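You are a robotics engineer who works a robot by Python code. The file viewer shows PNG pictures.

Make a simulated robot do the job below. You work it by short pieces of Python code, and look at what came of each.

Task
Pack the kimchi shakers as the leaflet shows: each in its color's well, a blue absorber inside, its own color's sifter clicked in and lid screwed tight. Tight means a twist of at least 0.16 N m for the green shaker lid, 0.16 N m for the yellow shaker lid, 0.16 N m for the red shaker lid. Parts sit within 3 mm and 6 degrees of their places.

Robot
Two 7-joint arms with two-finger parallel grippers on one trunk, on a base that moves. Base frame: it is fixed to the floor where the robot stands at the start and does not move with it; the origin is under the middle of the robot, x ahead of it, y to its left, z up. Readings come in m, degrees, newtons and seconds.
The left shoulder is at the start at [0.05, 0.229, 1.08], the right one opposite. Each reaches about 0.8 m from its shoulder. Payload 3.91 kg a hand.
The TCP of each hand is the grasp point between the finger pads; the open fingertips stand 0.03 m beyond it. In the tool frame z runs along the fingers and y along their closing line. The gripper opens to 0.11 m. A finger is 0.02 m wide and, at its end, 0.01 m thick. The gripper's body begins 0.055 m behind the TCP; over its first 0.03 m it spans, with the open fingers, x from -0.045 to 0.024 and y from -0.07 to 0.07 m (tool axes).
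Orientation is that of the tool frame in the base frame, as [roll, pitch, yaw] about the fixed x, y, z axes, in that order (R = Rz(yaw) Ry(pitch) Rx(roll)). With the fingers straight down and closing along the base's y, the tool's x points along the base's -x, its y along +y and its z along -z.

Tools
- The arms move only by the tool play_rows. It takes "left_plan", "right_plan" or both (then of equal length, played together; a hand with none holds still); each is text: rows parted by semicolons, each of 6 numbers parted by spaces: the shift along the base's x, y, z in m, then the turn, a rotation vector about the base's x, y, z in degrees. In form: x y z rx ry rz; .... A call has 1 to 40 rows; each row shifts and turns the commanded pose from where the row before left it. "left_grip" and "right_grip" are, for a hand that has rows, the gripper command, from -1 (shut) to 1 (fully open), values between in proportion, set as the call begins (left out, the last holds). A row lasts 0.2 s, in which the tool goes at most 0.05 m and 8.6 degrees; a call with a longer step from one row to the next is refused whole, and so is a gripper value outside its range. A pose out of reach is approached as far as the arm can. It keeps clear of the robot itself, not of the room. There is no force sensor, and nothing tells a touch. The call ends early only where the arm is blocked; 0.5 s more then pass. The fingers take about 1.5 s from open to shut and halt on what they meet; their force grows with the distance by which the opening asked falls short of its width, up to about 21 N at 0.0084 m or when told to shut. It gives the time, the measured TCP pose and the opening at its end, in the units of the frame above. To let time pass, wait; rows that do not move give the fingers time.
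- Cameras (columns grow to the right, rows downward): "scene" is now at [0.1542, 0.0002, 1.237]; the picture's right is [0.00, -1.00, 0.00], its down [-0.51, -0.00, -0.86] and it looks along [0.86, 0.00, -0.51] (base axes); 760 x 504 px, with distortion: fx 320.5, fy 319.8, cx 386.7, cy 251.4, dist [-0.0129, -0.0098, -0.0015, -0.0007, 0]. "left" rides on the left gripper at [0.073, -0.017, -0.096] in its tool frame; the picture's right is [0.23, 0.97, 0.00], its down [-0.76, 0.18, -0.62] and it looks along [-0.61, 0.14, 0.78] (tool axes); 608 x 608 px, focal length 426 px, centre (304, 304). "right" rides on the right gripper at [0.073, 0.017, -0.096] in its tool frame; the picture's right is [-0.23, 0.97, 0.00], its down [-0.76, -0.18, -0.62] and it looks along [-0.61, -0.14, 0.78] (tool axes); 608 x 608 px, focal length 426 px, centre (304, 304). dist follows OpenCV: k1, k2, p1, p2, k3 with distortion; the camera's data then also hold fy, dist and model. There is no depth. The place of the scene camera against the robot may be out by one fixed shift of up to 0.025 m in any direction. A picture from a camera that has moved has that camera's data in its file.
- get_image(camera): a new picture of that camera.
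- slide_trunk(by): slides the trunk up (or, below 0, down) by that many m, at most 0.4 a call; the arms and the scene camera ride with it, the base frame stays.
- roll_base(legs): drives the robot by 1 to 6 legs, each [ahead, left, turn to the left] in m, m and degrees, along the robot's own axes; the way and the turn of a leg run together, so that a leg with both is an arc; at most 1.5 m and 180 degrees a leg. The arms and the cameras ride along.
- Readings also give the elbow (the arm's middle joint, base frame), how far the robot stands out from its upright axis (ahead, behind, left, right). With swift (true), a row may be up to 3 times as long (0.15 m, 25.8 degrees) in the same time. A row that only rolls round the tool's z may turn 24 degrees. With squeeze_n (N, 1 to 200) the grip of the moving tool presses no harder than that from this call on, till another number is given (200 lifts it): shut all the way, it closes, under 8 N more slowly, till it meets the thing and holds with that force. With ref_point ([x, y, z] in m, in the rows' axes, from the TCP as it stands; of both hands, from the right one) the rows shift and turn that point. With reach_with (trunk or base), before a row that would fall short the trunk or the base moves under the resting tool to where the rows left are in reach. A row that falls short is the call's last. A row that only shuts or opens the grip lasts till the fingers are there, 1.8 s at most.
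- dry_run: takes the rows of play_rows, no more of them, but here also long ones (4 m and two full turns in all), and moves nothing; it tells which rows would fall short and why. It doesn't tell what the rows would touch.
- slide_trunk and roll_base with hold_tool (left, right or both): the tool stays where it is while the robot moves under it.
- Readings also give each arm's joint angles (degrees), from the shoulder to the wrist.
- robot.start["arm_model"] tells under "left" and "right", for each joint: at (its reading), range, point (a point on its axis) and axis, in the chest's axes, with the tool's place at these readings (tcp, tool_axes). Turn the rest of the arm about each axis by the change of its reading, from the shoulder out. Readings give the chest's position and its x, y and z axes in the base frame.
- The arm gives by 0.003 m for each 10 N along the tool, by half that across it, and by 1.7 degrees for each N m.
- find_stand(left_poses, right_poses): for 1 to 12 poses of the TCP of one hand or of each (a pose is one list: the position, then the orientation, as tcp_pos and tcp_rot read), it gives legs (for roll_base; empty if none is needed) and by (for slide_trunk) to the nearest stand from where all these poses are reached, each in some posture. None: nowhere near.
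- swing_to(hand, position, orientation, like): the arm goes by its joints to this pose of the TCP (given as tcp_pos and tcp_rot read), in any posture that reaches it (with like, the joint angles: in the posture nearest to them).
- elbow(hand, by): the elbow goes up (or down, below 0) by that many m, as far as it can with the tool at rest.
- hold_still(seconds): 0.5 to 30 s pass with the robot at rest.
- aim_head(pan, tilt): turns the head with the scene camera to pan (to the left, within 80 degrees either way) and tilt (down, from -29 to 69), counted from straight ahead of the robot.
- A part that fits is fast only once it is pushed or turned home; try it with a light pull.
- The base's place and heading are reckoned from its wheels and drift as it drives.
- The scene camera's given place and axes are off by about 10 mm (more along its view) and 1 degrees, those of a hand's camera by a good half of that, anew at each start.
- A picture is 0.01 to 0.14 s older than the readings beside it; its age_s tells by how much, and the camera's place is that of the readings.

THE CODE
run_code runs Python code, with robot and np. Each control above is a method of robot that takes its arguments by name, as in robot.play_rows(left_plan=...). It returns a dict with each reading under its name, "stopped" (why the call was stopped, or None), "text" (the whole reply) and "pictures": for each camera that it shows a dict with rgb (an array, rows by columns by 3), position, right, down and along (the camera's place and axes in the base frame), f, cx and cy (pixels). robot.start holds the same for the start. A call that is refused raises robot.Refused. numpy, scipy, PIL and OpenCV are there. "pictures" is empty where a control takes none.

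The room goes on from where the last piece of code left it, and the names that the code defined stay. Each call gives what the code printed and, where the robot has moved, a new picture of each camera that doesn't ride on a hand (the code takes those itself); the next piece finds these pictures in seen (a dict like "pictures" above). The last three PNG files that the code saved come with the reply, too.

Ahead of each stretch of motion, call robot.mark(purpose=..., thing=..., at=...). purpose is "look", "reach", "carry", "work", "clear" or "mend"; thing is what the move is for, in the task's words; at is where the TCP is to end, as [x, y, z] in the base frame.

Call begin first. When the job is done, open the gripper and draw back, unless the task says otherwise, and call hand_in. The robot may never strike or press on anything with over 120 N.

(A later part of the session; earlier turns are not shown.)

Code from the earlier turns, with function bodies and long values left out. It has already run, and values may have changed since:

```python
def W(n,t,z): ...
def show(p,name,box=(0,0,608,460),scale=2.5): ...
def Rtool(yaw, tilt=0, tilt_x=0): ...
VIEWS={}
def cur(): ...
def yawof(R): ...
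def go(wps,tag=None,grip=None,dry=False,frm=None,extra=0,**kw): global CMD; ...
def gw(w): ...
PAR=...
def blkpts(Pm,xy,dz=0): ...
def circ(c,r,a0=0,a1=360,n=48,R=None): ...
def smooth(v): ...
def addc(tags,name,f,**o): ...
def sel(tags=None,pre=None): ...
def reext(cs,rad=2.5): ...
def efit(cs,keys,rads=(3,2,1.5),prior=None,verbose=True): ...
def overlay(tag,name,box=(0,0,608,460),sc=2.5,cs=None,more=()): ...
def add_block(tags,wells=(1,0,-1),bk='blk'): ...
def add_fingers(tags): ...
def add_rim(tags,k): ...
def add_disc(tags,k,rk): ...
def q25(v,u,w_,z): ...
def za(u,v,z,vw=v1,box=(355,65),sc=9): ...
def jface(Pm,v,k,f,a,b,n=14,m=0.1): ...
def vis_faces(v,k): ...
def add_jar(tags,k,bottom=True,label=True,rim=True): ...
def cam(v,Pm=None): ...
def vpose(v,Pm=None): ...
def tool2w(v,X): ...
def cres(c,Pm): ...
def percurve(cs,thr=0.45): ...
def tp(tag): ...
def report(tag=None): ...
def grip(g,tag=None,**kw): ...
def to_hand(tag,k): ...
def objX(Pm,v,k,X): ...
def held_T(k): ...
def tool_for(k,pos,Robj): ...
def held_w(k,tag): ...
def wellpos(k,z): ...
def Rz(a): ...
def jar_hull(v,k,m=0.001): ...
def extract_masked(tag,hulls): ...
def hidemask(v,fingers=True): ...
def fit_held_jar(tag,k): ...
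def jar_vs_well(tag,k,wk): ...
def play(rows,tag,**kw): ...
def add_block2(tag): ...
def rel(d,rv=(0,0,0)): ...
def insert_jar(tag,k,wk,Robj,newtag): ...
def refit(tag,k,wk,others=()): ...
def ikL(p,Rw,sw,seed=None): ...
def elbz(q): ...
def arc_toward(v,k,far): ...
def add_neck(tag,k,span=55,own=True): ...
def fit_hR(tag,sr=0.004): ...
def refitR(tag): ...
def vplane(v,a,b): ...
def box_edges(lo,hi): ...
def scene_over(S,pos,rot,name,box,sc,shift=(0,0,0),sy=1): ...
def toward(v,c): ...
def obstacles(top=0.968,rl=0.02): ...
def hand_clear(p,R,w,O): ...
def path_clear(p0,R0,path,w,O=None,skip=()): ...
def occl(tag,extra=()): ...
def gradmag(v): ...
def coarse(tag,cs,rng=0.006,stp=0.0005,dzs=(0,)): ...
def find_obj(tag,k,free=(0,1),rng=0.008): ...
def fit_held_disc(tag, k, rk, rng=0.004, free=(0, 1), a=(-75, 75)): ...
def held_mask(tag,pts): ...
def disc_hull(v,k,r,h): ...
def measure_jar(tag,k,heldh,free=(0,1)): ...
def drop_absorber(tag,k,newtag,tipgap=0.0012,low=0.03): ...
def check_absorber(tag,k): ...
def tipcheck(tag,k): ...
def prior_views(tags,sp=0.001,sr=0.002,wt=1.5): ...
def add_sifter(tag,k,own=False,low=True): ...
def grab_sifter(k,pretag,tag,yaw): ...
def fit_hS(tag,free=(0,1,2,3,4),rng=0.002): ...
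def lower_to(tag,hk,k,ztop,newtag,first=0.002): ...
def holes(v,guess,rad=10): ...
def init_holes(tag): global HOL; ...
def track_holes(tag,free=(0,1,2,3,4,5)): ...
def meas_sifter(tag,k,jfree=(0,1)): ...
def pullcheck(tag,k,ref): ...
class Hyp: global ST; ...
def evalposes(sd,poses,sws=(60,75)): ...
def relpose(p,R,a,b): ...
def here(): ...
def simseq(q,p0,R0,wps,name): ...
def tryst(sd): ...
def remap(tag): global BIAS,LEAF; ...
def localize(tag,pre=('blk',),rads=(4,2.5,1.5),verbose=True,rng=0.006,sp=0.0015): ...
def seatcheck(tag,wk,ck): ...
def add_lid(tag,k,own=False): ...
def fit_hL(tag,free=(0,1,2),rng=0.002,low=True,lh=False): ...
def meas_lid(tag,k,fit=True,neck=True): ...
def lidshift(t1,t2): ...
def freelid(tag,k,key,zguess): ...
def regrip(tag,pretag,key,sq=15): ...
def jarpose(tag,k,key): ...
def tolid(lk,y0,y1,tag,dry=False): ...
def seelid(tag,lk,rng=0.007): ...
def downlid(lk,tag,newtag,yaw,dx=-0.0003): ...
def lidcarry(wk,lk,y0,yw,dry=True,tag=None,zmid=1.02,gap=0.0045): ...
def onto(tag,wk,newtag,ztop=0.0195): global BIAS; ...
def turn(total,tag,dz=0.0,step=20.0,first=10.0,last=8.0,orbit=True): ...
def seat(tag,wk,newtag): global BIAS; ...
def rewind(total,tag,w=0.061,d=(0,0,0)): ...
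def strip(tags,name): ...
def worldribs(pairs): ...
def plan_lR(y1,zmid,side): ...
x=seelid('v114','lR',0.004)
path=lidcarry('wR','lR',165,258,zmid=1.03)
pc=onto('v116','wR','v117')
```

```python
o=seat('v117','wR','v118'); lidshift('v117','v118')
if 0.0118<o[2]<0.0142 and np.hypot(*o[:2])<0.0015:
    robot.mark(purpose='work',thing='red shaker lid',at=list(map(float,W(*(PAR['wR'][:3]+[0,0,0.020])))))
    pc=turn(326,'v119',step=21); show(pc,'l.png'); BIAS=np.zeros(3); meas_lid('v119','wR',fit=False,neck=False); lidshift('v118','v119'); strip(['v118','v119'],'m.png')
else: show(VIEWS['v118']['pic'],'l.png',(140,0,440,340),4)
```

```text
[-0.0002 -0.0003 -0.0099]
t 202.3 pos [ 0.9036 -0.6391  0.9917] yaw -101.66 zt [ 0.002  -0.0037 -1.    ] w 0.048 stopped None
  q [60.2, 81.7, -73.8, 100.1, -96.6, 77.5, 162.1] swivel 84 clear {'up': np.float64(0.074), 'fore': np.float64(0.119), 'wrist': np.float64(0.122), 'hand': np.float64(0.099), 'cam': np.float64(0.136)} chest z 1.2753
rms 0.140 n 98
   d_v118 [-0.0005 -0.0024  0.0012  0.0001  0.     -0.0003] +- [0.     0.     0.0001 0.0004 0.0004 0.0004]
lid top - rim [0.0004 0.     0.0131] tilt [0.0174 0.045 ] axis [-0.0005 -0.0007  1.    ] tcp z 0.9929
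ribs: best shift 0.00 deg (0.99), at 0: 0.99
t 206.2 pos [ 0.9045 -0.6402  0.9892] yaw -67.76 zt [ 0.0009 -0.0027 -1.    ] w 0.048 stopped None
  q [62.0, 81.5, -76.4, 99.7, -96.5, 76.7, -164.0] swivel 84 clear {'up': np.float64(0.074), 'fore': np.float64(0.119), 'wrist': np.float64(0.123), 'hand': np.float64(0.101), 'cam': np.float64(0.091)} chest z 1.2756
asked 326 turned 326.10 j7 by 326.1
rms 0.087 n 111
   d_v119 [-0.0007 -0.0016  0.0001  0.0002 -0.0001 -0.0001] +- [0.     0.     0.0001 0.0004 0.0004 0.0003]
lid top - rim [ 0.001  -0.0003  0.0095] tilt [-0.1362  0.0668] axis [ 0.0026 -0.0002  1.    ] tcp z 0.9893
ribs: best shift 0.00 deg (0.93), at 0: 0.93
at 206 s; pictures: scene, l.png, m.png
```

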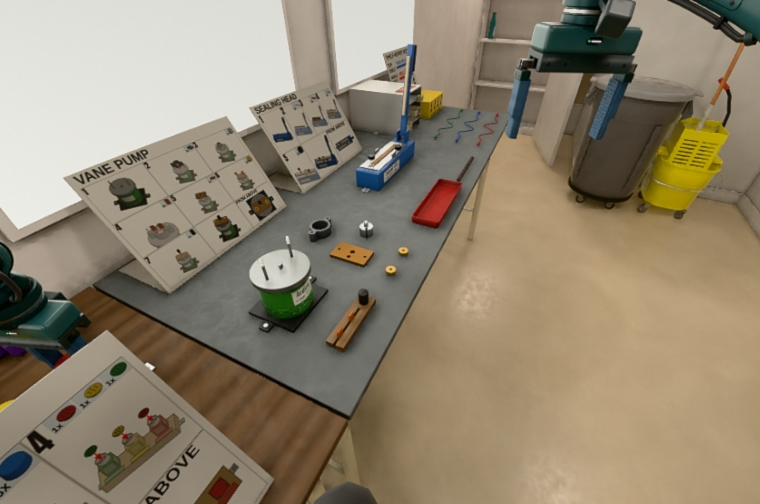

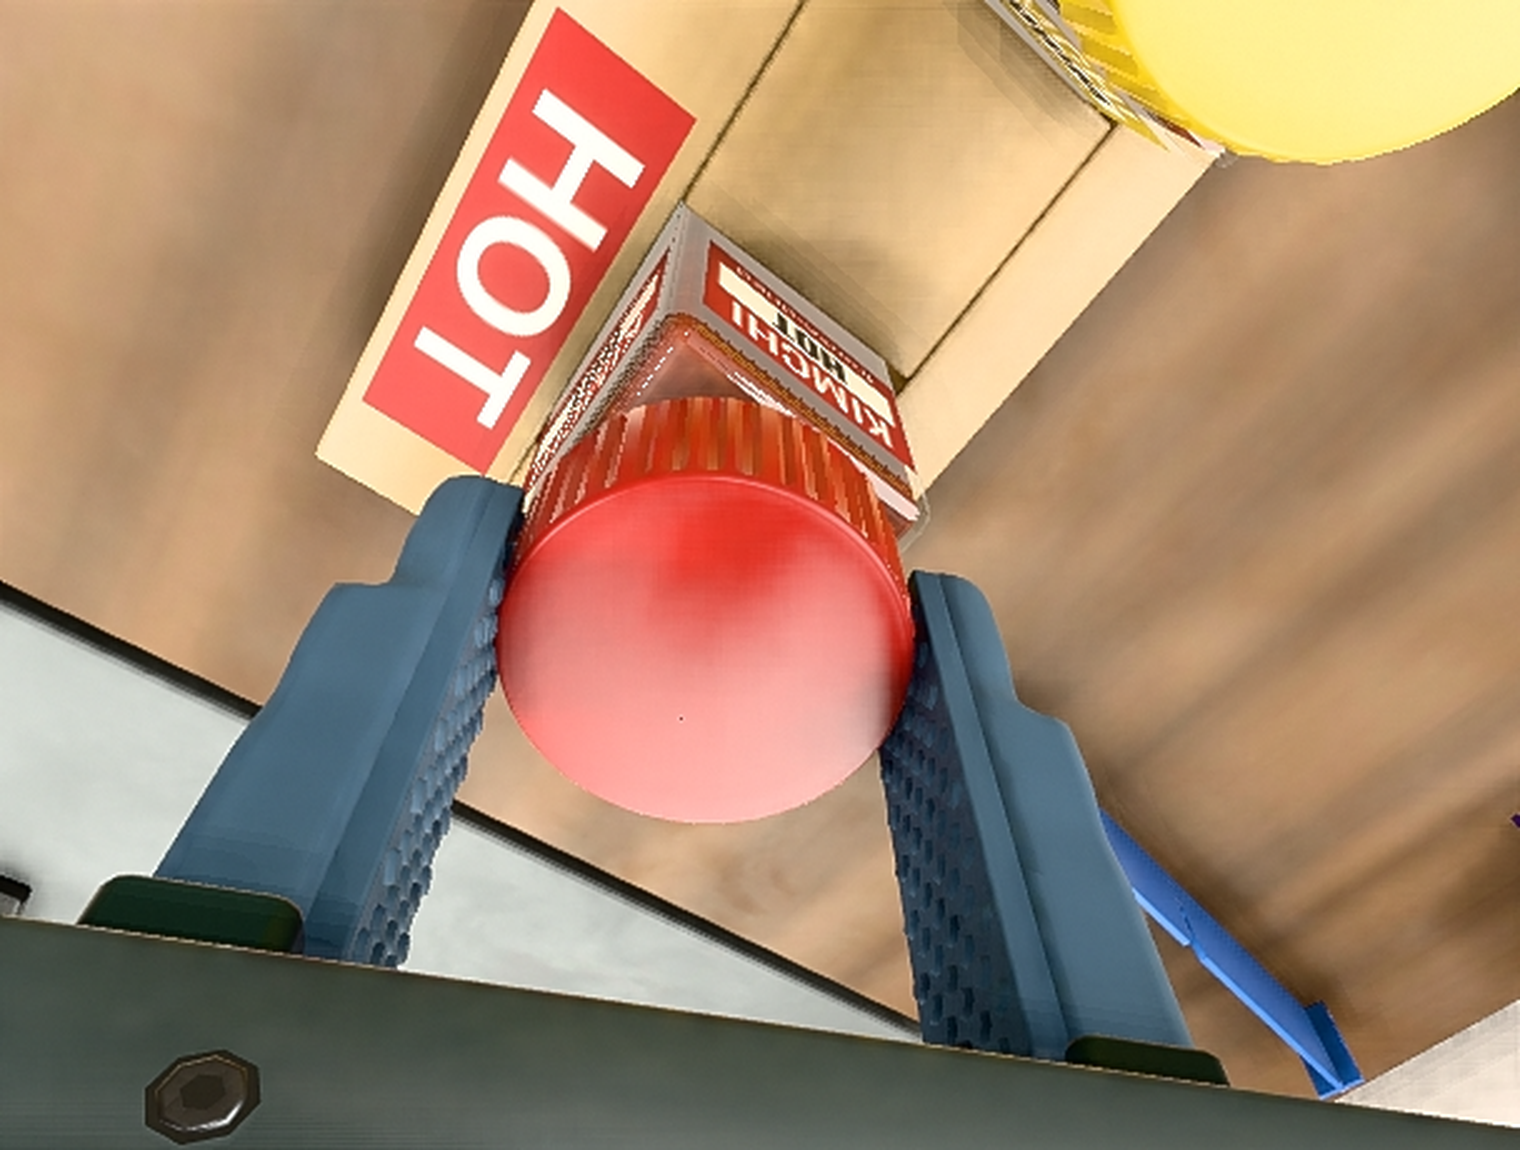

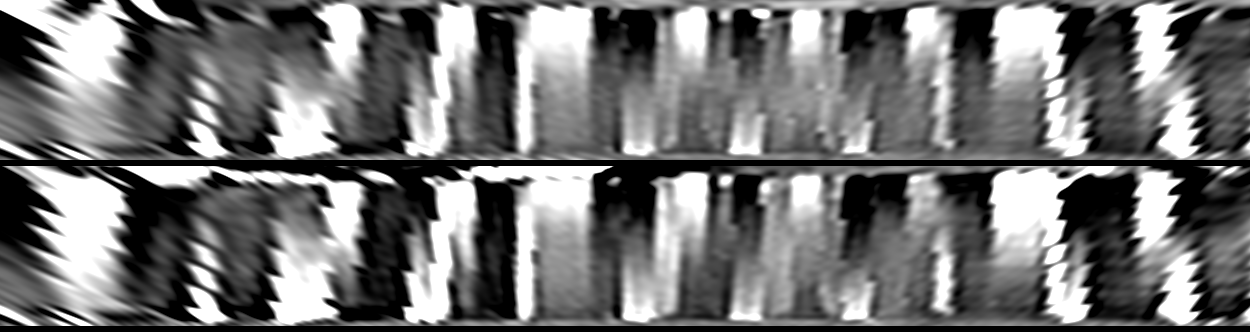

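```python
hp,hR=held_w('hL','v119'); d=((hp+blkpts(PAR,[[0,-.095]])[0])/2-tp('v119')[0])*[1,1,0]; print(d)
pc=rewind(200,'v120',d=d); freelid('v120','wR','tR',0.0095)
p,R=tp('v120'); x=R.inv().apply(PAR['tR']-p)
if np.hypot(*x[:2])<0.0016:
    regrip('v121','v120','tR')
    pc=turn(152,'v122',dz=-0.0015,step=17,first=10,last=6)
    meas_lid('v122','wR',fit=False,neck=False); lidshift('v121','v122'); print('commanded yaw',258-326+200-152); strip(['v121','v122'],'m.png')
show(pc,'l.png')
```

```text
[-0.0003  0.0002 -0.    ]
t 206.8 pos [ 0.9053 -0.6394  0.9869] yaw -67.70 zt [ 0.0012 -0.0044 -1.    ] w 0.0613 stopped None
  q [61.9, 81.5, -76.5, 99.7, -96.6, 76.5, -163.9] swivel 83 clear {'up': np.float64(0.073), 'fore': np.float64(0.118), 'wrist': np.float64(0.123), 'hand': np.float64(0.102), 'cam': np.float64(0.091)} chest z 1.2744
t 209.3 pos [ 0.9074 -0.6399  0.9895] yaw 132.58 zt [-0.0054  0.0002 -1.    ] w 0.0613 stopped None
  q [61.8, 81.7, -75.8, 99.9, -96.0, 77.2, 36.0] swivel 84 clear {'up': np.float64(0.072), 'fore': np.float64(0.119), 'wrist': np.float64(0.123), 'hand': np.float64(0.096), 'cam': np.float64(0.188)} chest z 1.2732
rms 0.458 n 81
   tR [ 0.9031 -0.6413  0.9772] +- [0.0001 0.0001 0.0001]
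lid top - rim [0.0003 0.     0.0092]  lid in tool [0.0004 0.0002 0.0113]
t 210.2 pos [ 0.9063 -0.6394  0.9871] yaw 132.13 zt [-0.0057  0.0003 -1.    ] w 0.0485 stopped None
  q [61.7, 81.7, -75.9, 99.8, -96.0, 77.0, 35.6] swivel 84 clear {'up': np.float64(0.072), 'fore': np.float64(0.119), 'wrist': np.float64(0.124), 'hand': np.float64(0.096), 'cam': np.float64(0.189)} chest z 1.2732
rms 0.611 n 102
   hL [ 0.0003 -0.      0.0104  0.      0.      0.    ] +- [0.0001 0.0001 0.0001]
    v121 hL_n 39 mean 0.61 rms 0.87
    v121 hL_low 25 mean -0.16 rms 0.55
t 212.8 pos [ 0.905  -0.6411  0.9848] yaw -19.24 zt [ 0.001  -0.0029 -1.    ] w 0.0485 stopped None
  q [60.0, 81.3, -74.6, 99.5, -96.9, 76.7, -115.5] swivel 84 clear {'up': np.float64(0.073), 'fore': np.float64(0.117), 'wrist': np.float64(0.122), 'hand': np.float64(0.128), 'cam': np.float64(0.055)} chest z 1.2757
asked 152 turned 151.36 j7 by 151.1
rms 0.222 n 139
   d_v122 [-0.0008 -0.0004  0.0009  0.0001 -0.0003 -0.0011] +- [0.     0.     0.0001 0.0004 0.0004 0.0003]
lid top - rim [ 0.0011 -0.      0.0073] tilt [-0.3563  0.0872] axis [0.0035 0.0054 1.    ] tcp z 0.9857
ribs: best shift -2.75 deg (0.62), at 0: -0.06
commanded yaw -20
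at 213 s; pictures: scene, m.png, l.png
```

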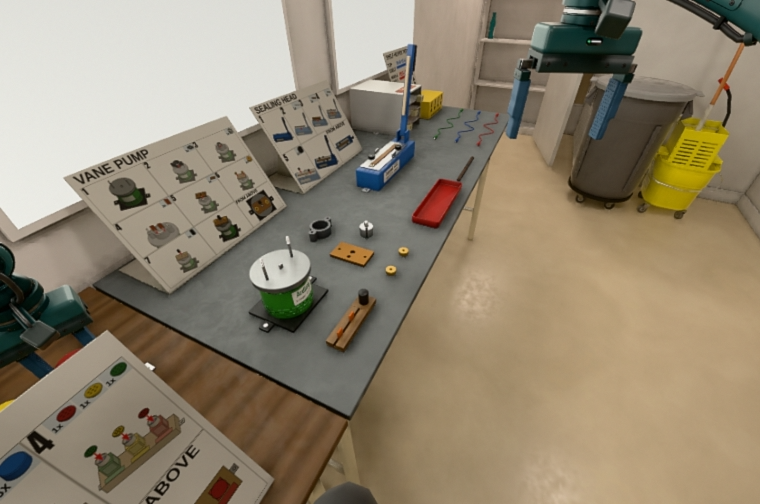

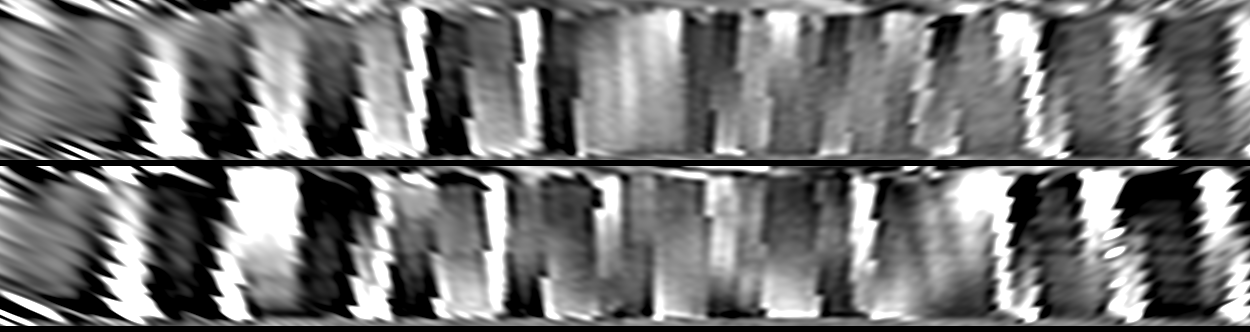

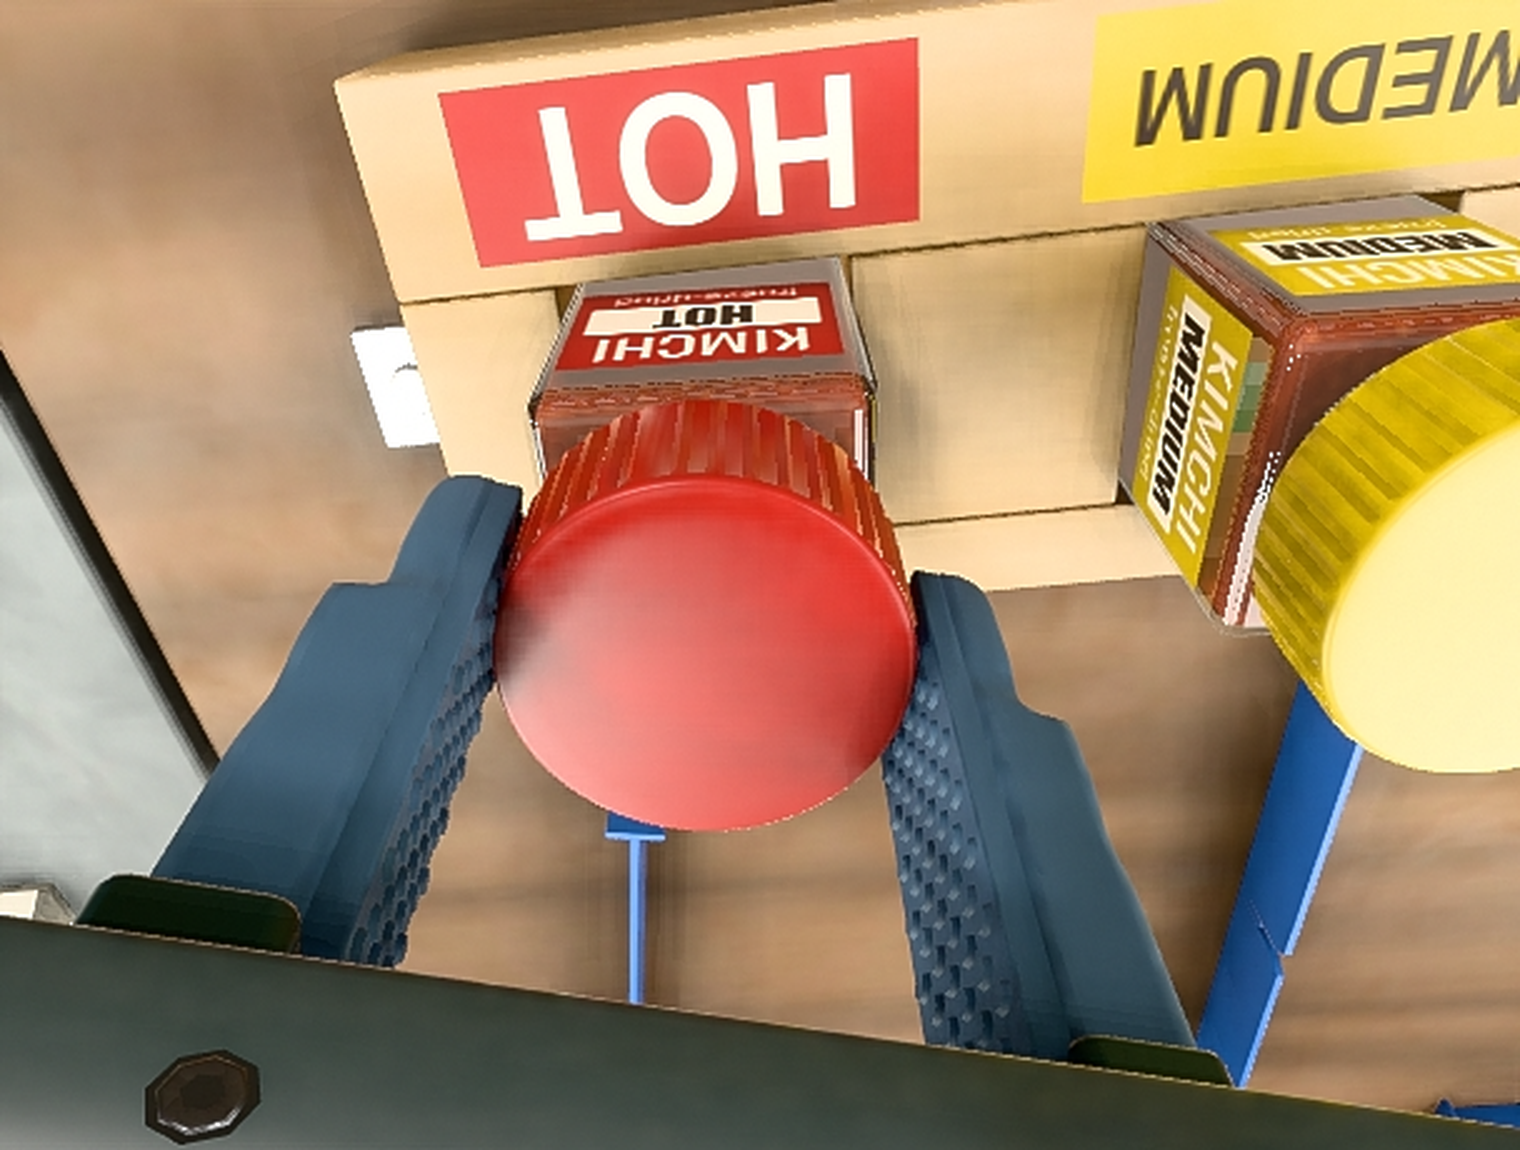

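```python
fit_hL('v122',rng=0.002); hh,_=held_w('hL','v122')
robot.mark(purpose='clear',thing='red shaker lid',at=list(map(float,W(0.90,-0.58,1.12))))
pc=grip(gw(0.07),'v123',squeeze_n=200); freelid('v123','wR','tR',0.008)
print('yaw by vision: loaded %.2f, free %.2f'%(yawof(tp('v122')[1]),yawof(tp('v123')[1])))
worldribs([('v122',hh),('v123',PAR['tR'])]); jarpose('v123','wR','tR'); overlay('v123','l.png',(120,0,480,360),4)
p0,R0,_=cur()
wps=[(p0+[0.002,0.002,0.05],Rtool(-20)),((0.93,-0.575,1.10),Rtool(-14)),((0.93,-0.55,1.15),Rtool(-13,8))]
path=go(wps,dry=True,blend=0.02); path_clear(p0,R0,path,0.11,obstacles(0.977,0.025))
```

```text
rms 0.399 n 102
   hL [ 0.0009 -0.0001  0.0095  0.      0.      0.    ] +- [0.0001 0.     0.0001]
    v122 hL_low 25 mean -0.56 rms 0.69
t 213.6 pos [ 0.9042 -0.6421  0.9866] yaw -19.81 zt [ 0.0039  0.     -1.    ] w 0.0704 stopped None
  q [60.0, 81.4, -74.6, 99.6, -96.9, 76.7, -116.0] swivel 84 clear {'up': np.float64(0.073), 'fore': np.float64(0.117), 'wrist': np.float64(0.122), 'hand': np.float64(0.128), 'cam': np.float64(0.055)} chest z 1.2757
rms 0.512 n 93
   tR [ 0.9034 -0.6416  0.9761] +- [0.0001 0.0001 0.0001]
lid top - rim [ 0.0006 -0.0002  0.0081]  lid in tool [ 0.0002 -0.0005  0.0096]
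yaw by vision: loaded -19.30, free -19.81
lid turned by 0.50 deg against the block (match 0.85)
rms 0.178 n 48
   jj [ 0.9031 -0.6417  0.968   0.      0.     -0.0473] +- [0.     0.     0.0019]
jar - well [-0.0002 -0.0001] turn deg -2.2161246107420483
sim: rows 7 worst (np.float64(0.057), 'cam', 0) q [  72.  102.  -63.  111.  -90.   93. -118.] swivel 92
every row is in reach
hand clearance {'leaf': 0.062, 'rib': 0.112, 'wG': 0.09, 'wY': 0.006, 'wR': 0.03, 'blk': 0.067}
at 214 s; pictures: scene, l.png
```

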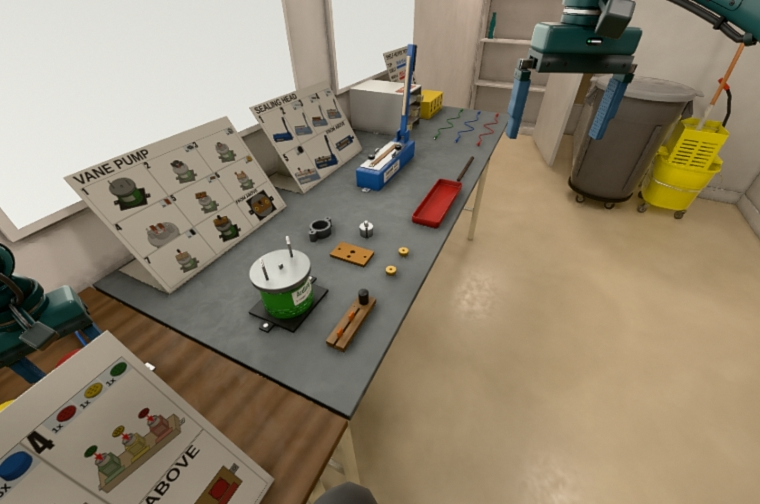

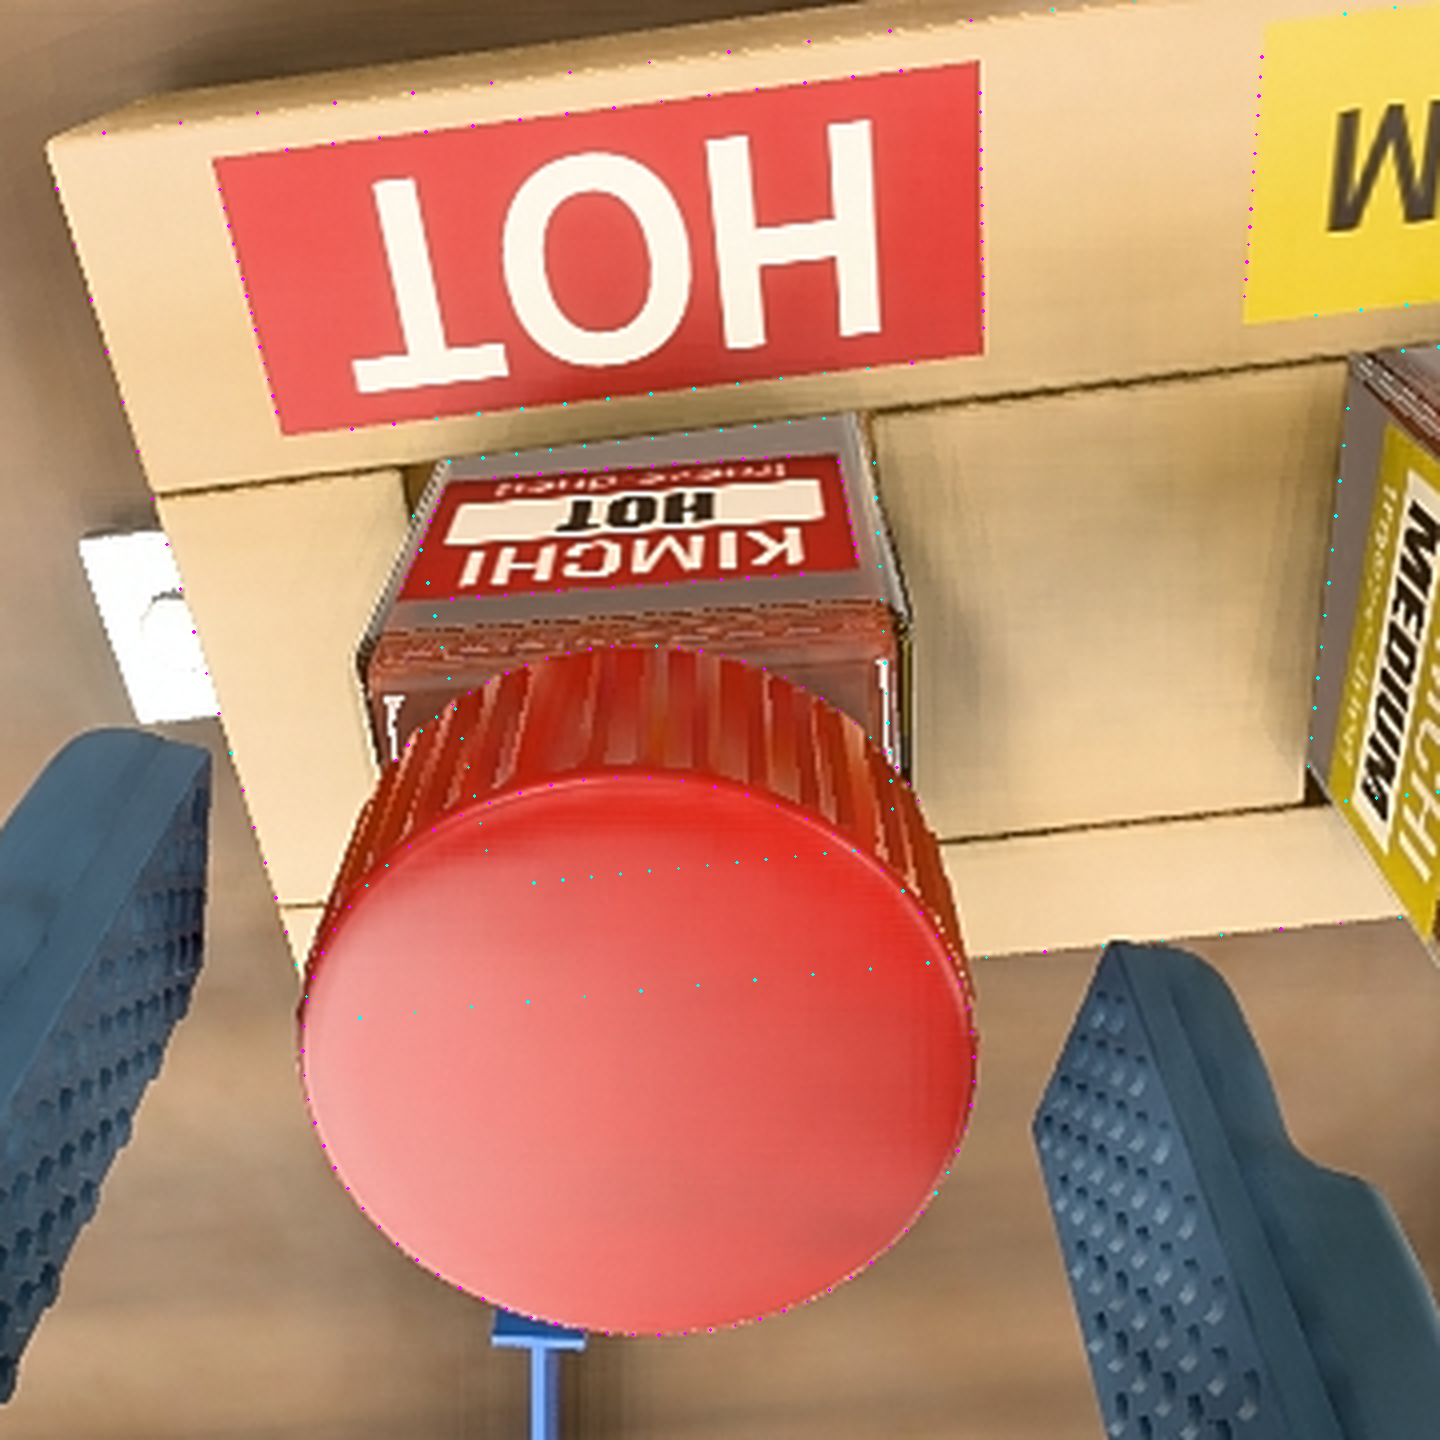

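```python
wps=[(p0+[0.001,0.0,0.055],Rtool(-20)),((0.895,-0.56,1.15),Rtool(-13))]
path=go(wps,dry=True,blend=0.02); path_clear(p0,R0,path,0.09,obstacles(0.977,0.025))
robot.mark(purpose='clear',thing='red shaker lid',at=list(map(float,W(0.895,-0.56,1.15))))
pc=go(wps,'v124',blend=0.02,grip=gw(0.09)); show(pc,'l.png')
v=VIEWS['v124']; hulls=[np.r_[circ(PAR[k]+[0,0,0.001],0.026),circ(PAR[k]-[0,0,0.022],0.026)] for k in ('tG','tY','tR')]
occl('v124',hulls); add_block2('v124'); localize('v124',sp=0.003); extract_masked('v124',[])
for k,w_ in (('tG',.095),('tY',0),('tR',-.095)):
    add_lid('v124',k); cs=sel(['v124'],pre=[k+'_t']); efit(cs,{k:[0,1]},verbose=False); print(k,'lid centre - well centre, mm',(PAR[k][:2]-blkpts(PAR,[[0,w_]])[0][:2])*1000,'top z',PAR[k][2])
overlay('v124','m.png',(80,40,520,260),3.4)
```

```text
sim: rows 7 worst (np.float64(0.056), 'cam', 0) q [  73.   99.  -63.  112.  -84.   98. -114.] swivel 94
every row is in reach
hand clearance {'leaf': 0.062, 'rib': 0.111, 'wG': 0.102, 'wY': 0.014, 'wR': 0.021, 'blk': 0.067}
t 215.6 pos [ 0.8956 -0.5582  1.15  ] yaw -13.12 zt [ 0.0034 -0.0032 -1.    ] w 0.0903 stopped None
  q [72.2, 99.5, -61.6, 112.2, -83.2, 98.8, -113.9] swivel 94 clear {'up': np.float64(0.098), 'fore': np.float64(0.136), 'wrist': np.float64(0.157), 'hand': np.float64(0.138), 'cam': np.float64(0.118)} chest z 1.27
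  err [ 0.0006  0.0018 -0.    ] [-0.1847 -0.1951 -0.116 ]
rms 0.178 n 257
   d_v124 [-0.001  -0.0004 -0.0003  0.0004 -0.0002 -0.0005] +- [0.0001 0.0001 0.0001 0.0003 0.0004 0.0002]
tG lid centre - well centre, mm [-0.2067  0.1292] top z 0.9761506372771859
tY lid centre - well centre, mm [-0.0584  0.1139] top z 0.9759475646846941
tR lid centre - well centre, mm [-0.1772 -0.2168] top z 0.9761042988418089
at 216 s; pictures: scene, l.png, m.png
```

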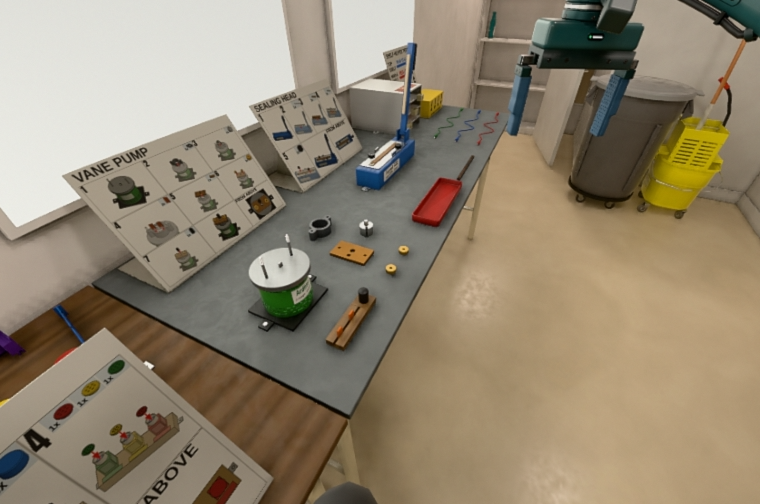

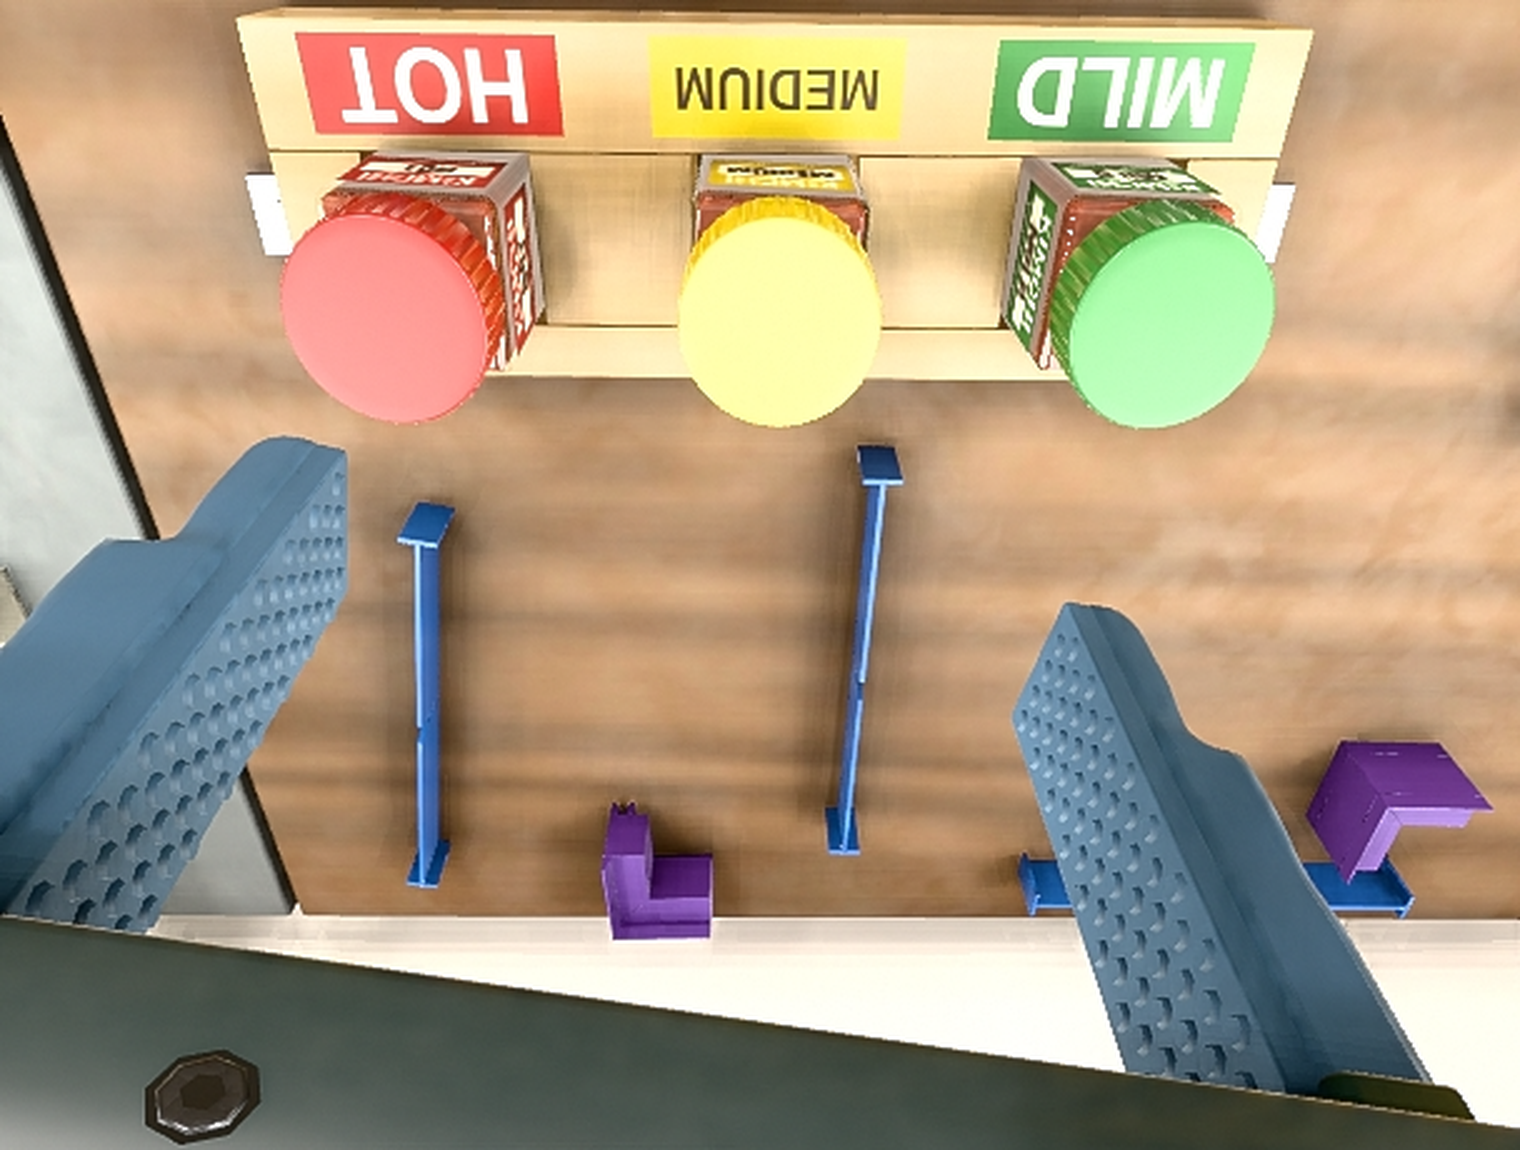

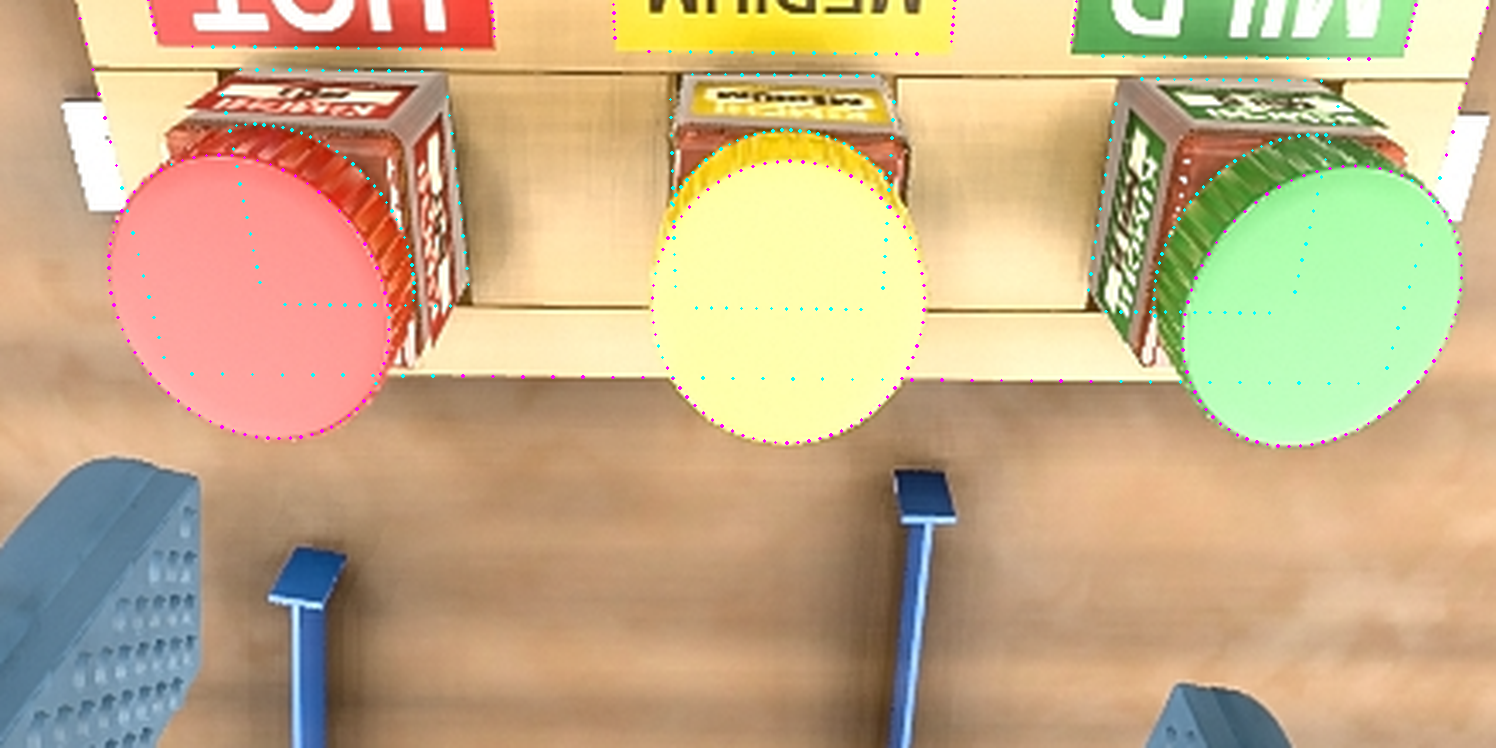

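Request:
hand_in()

```text
Handed in.
```

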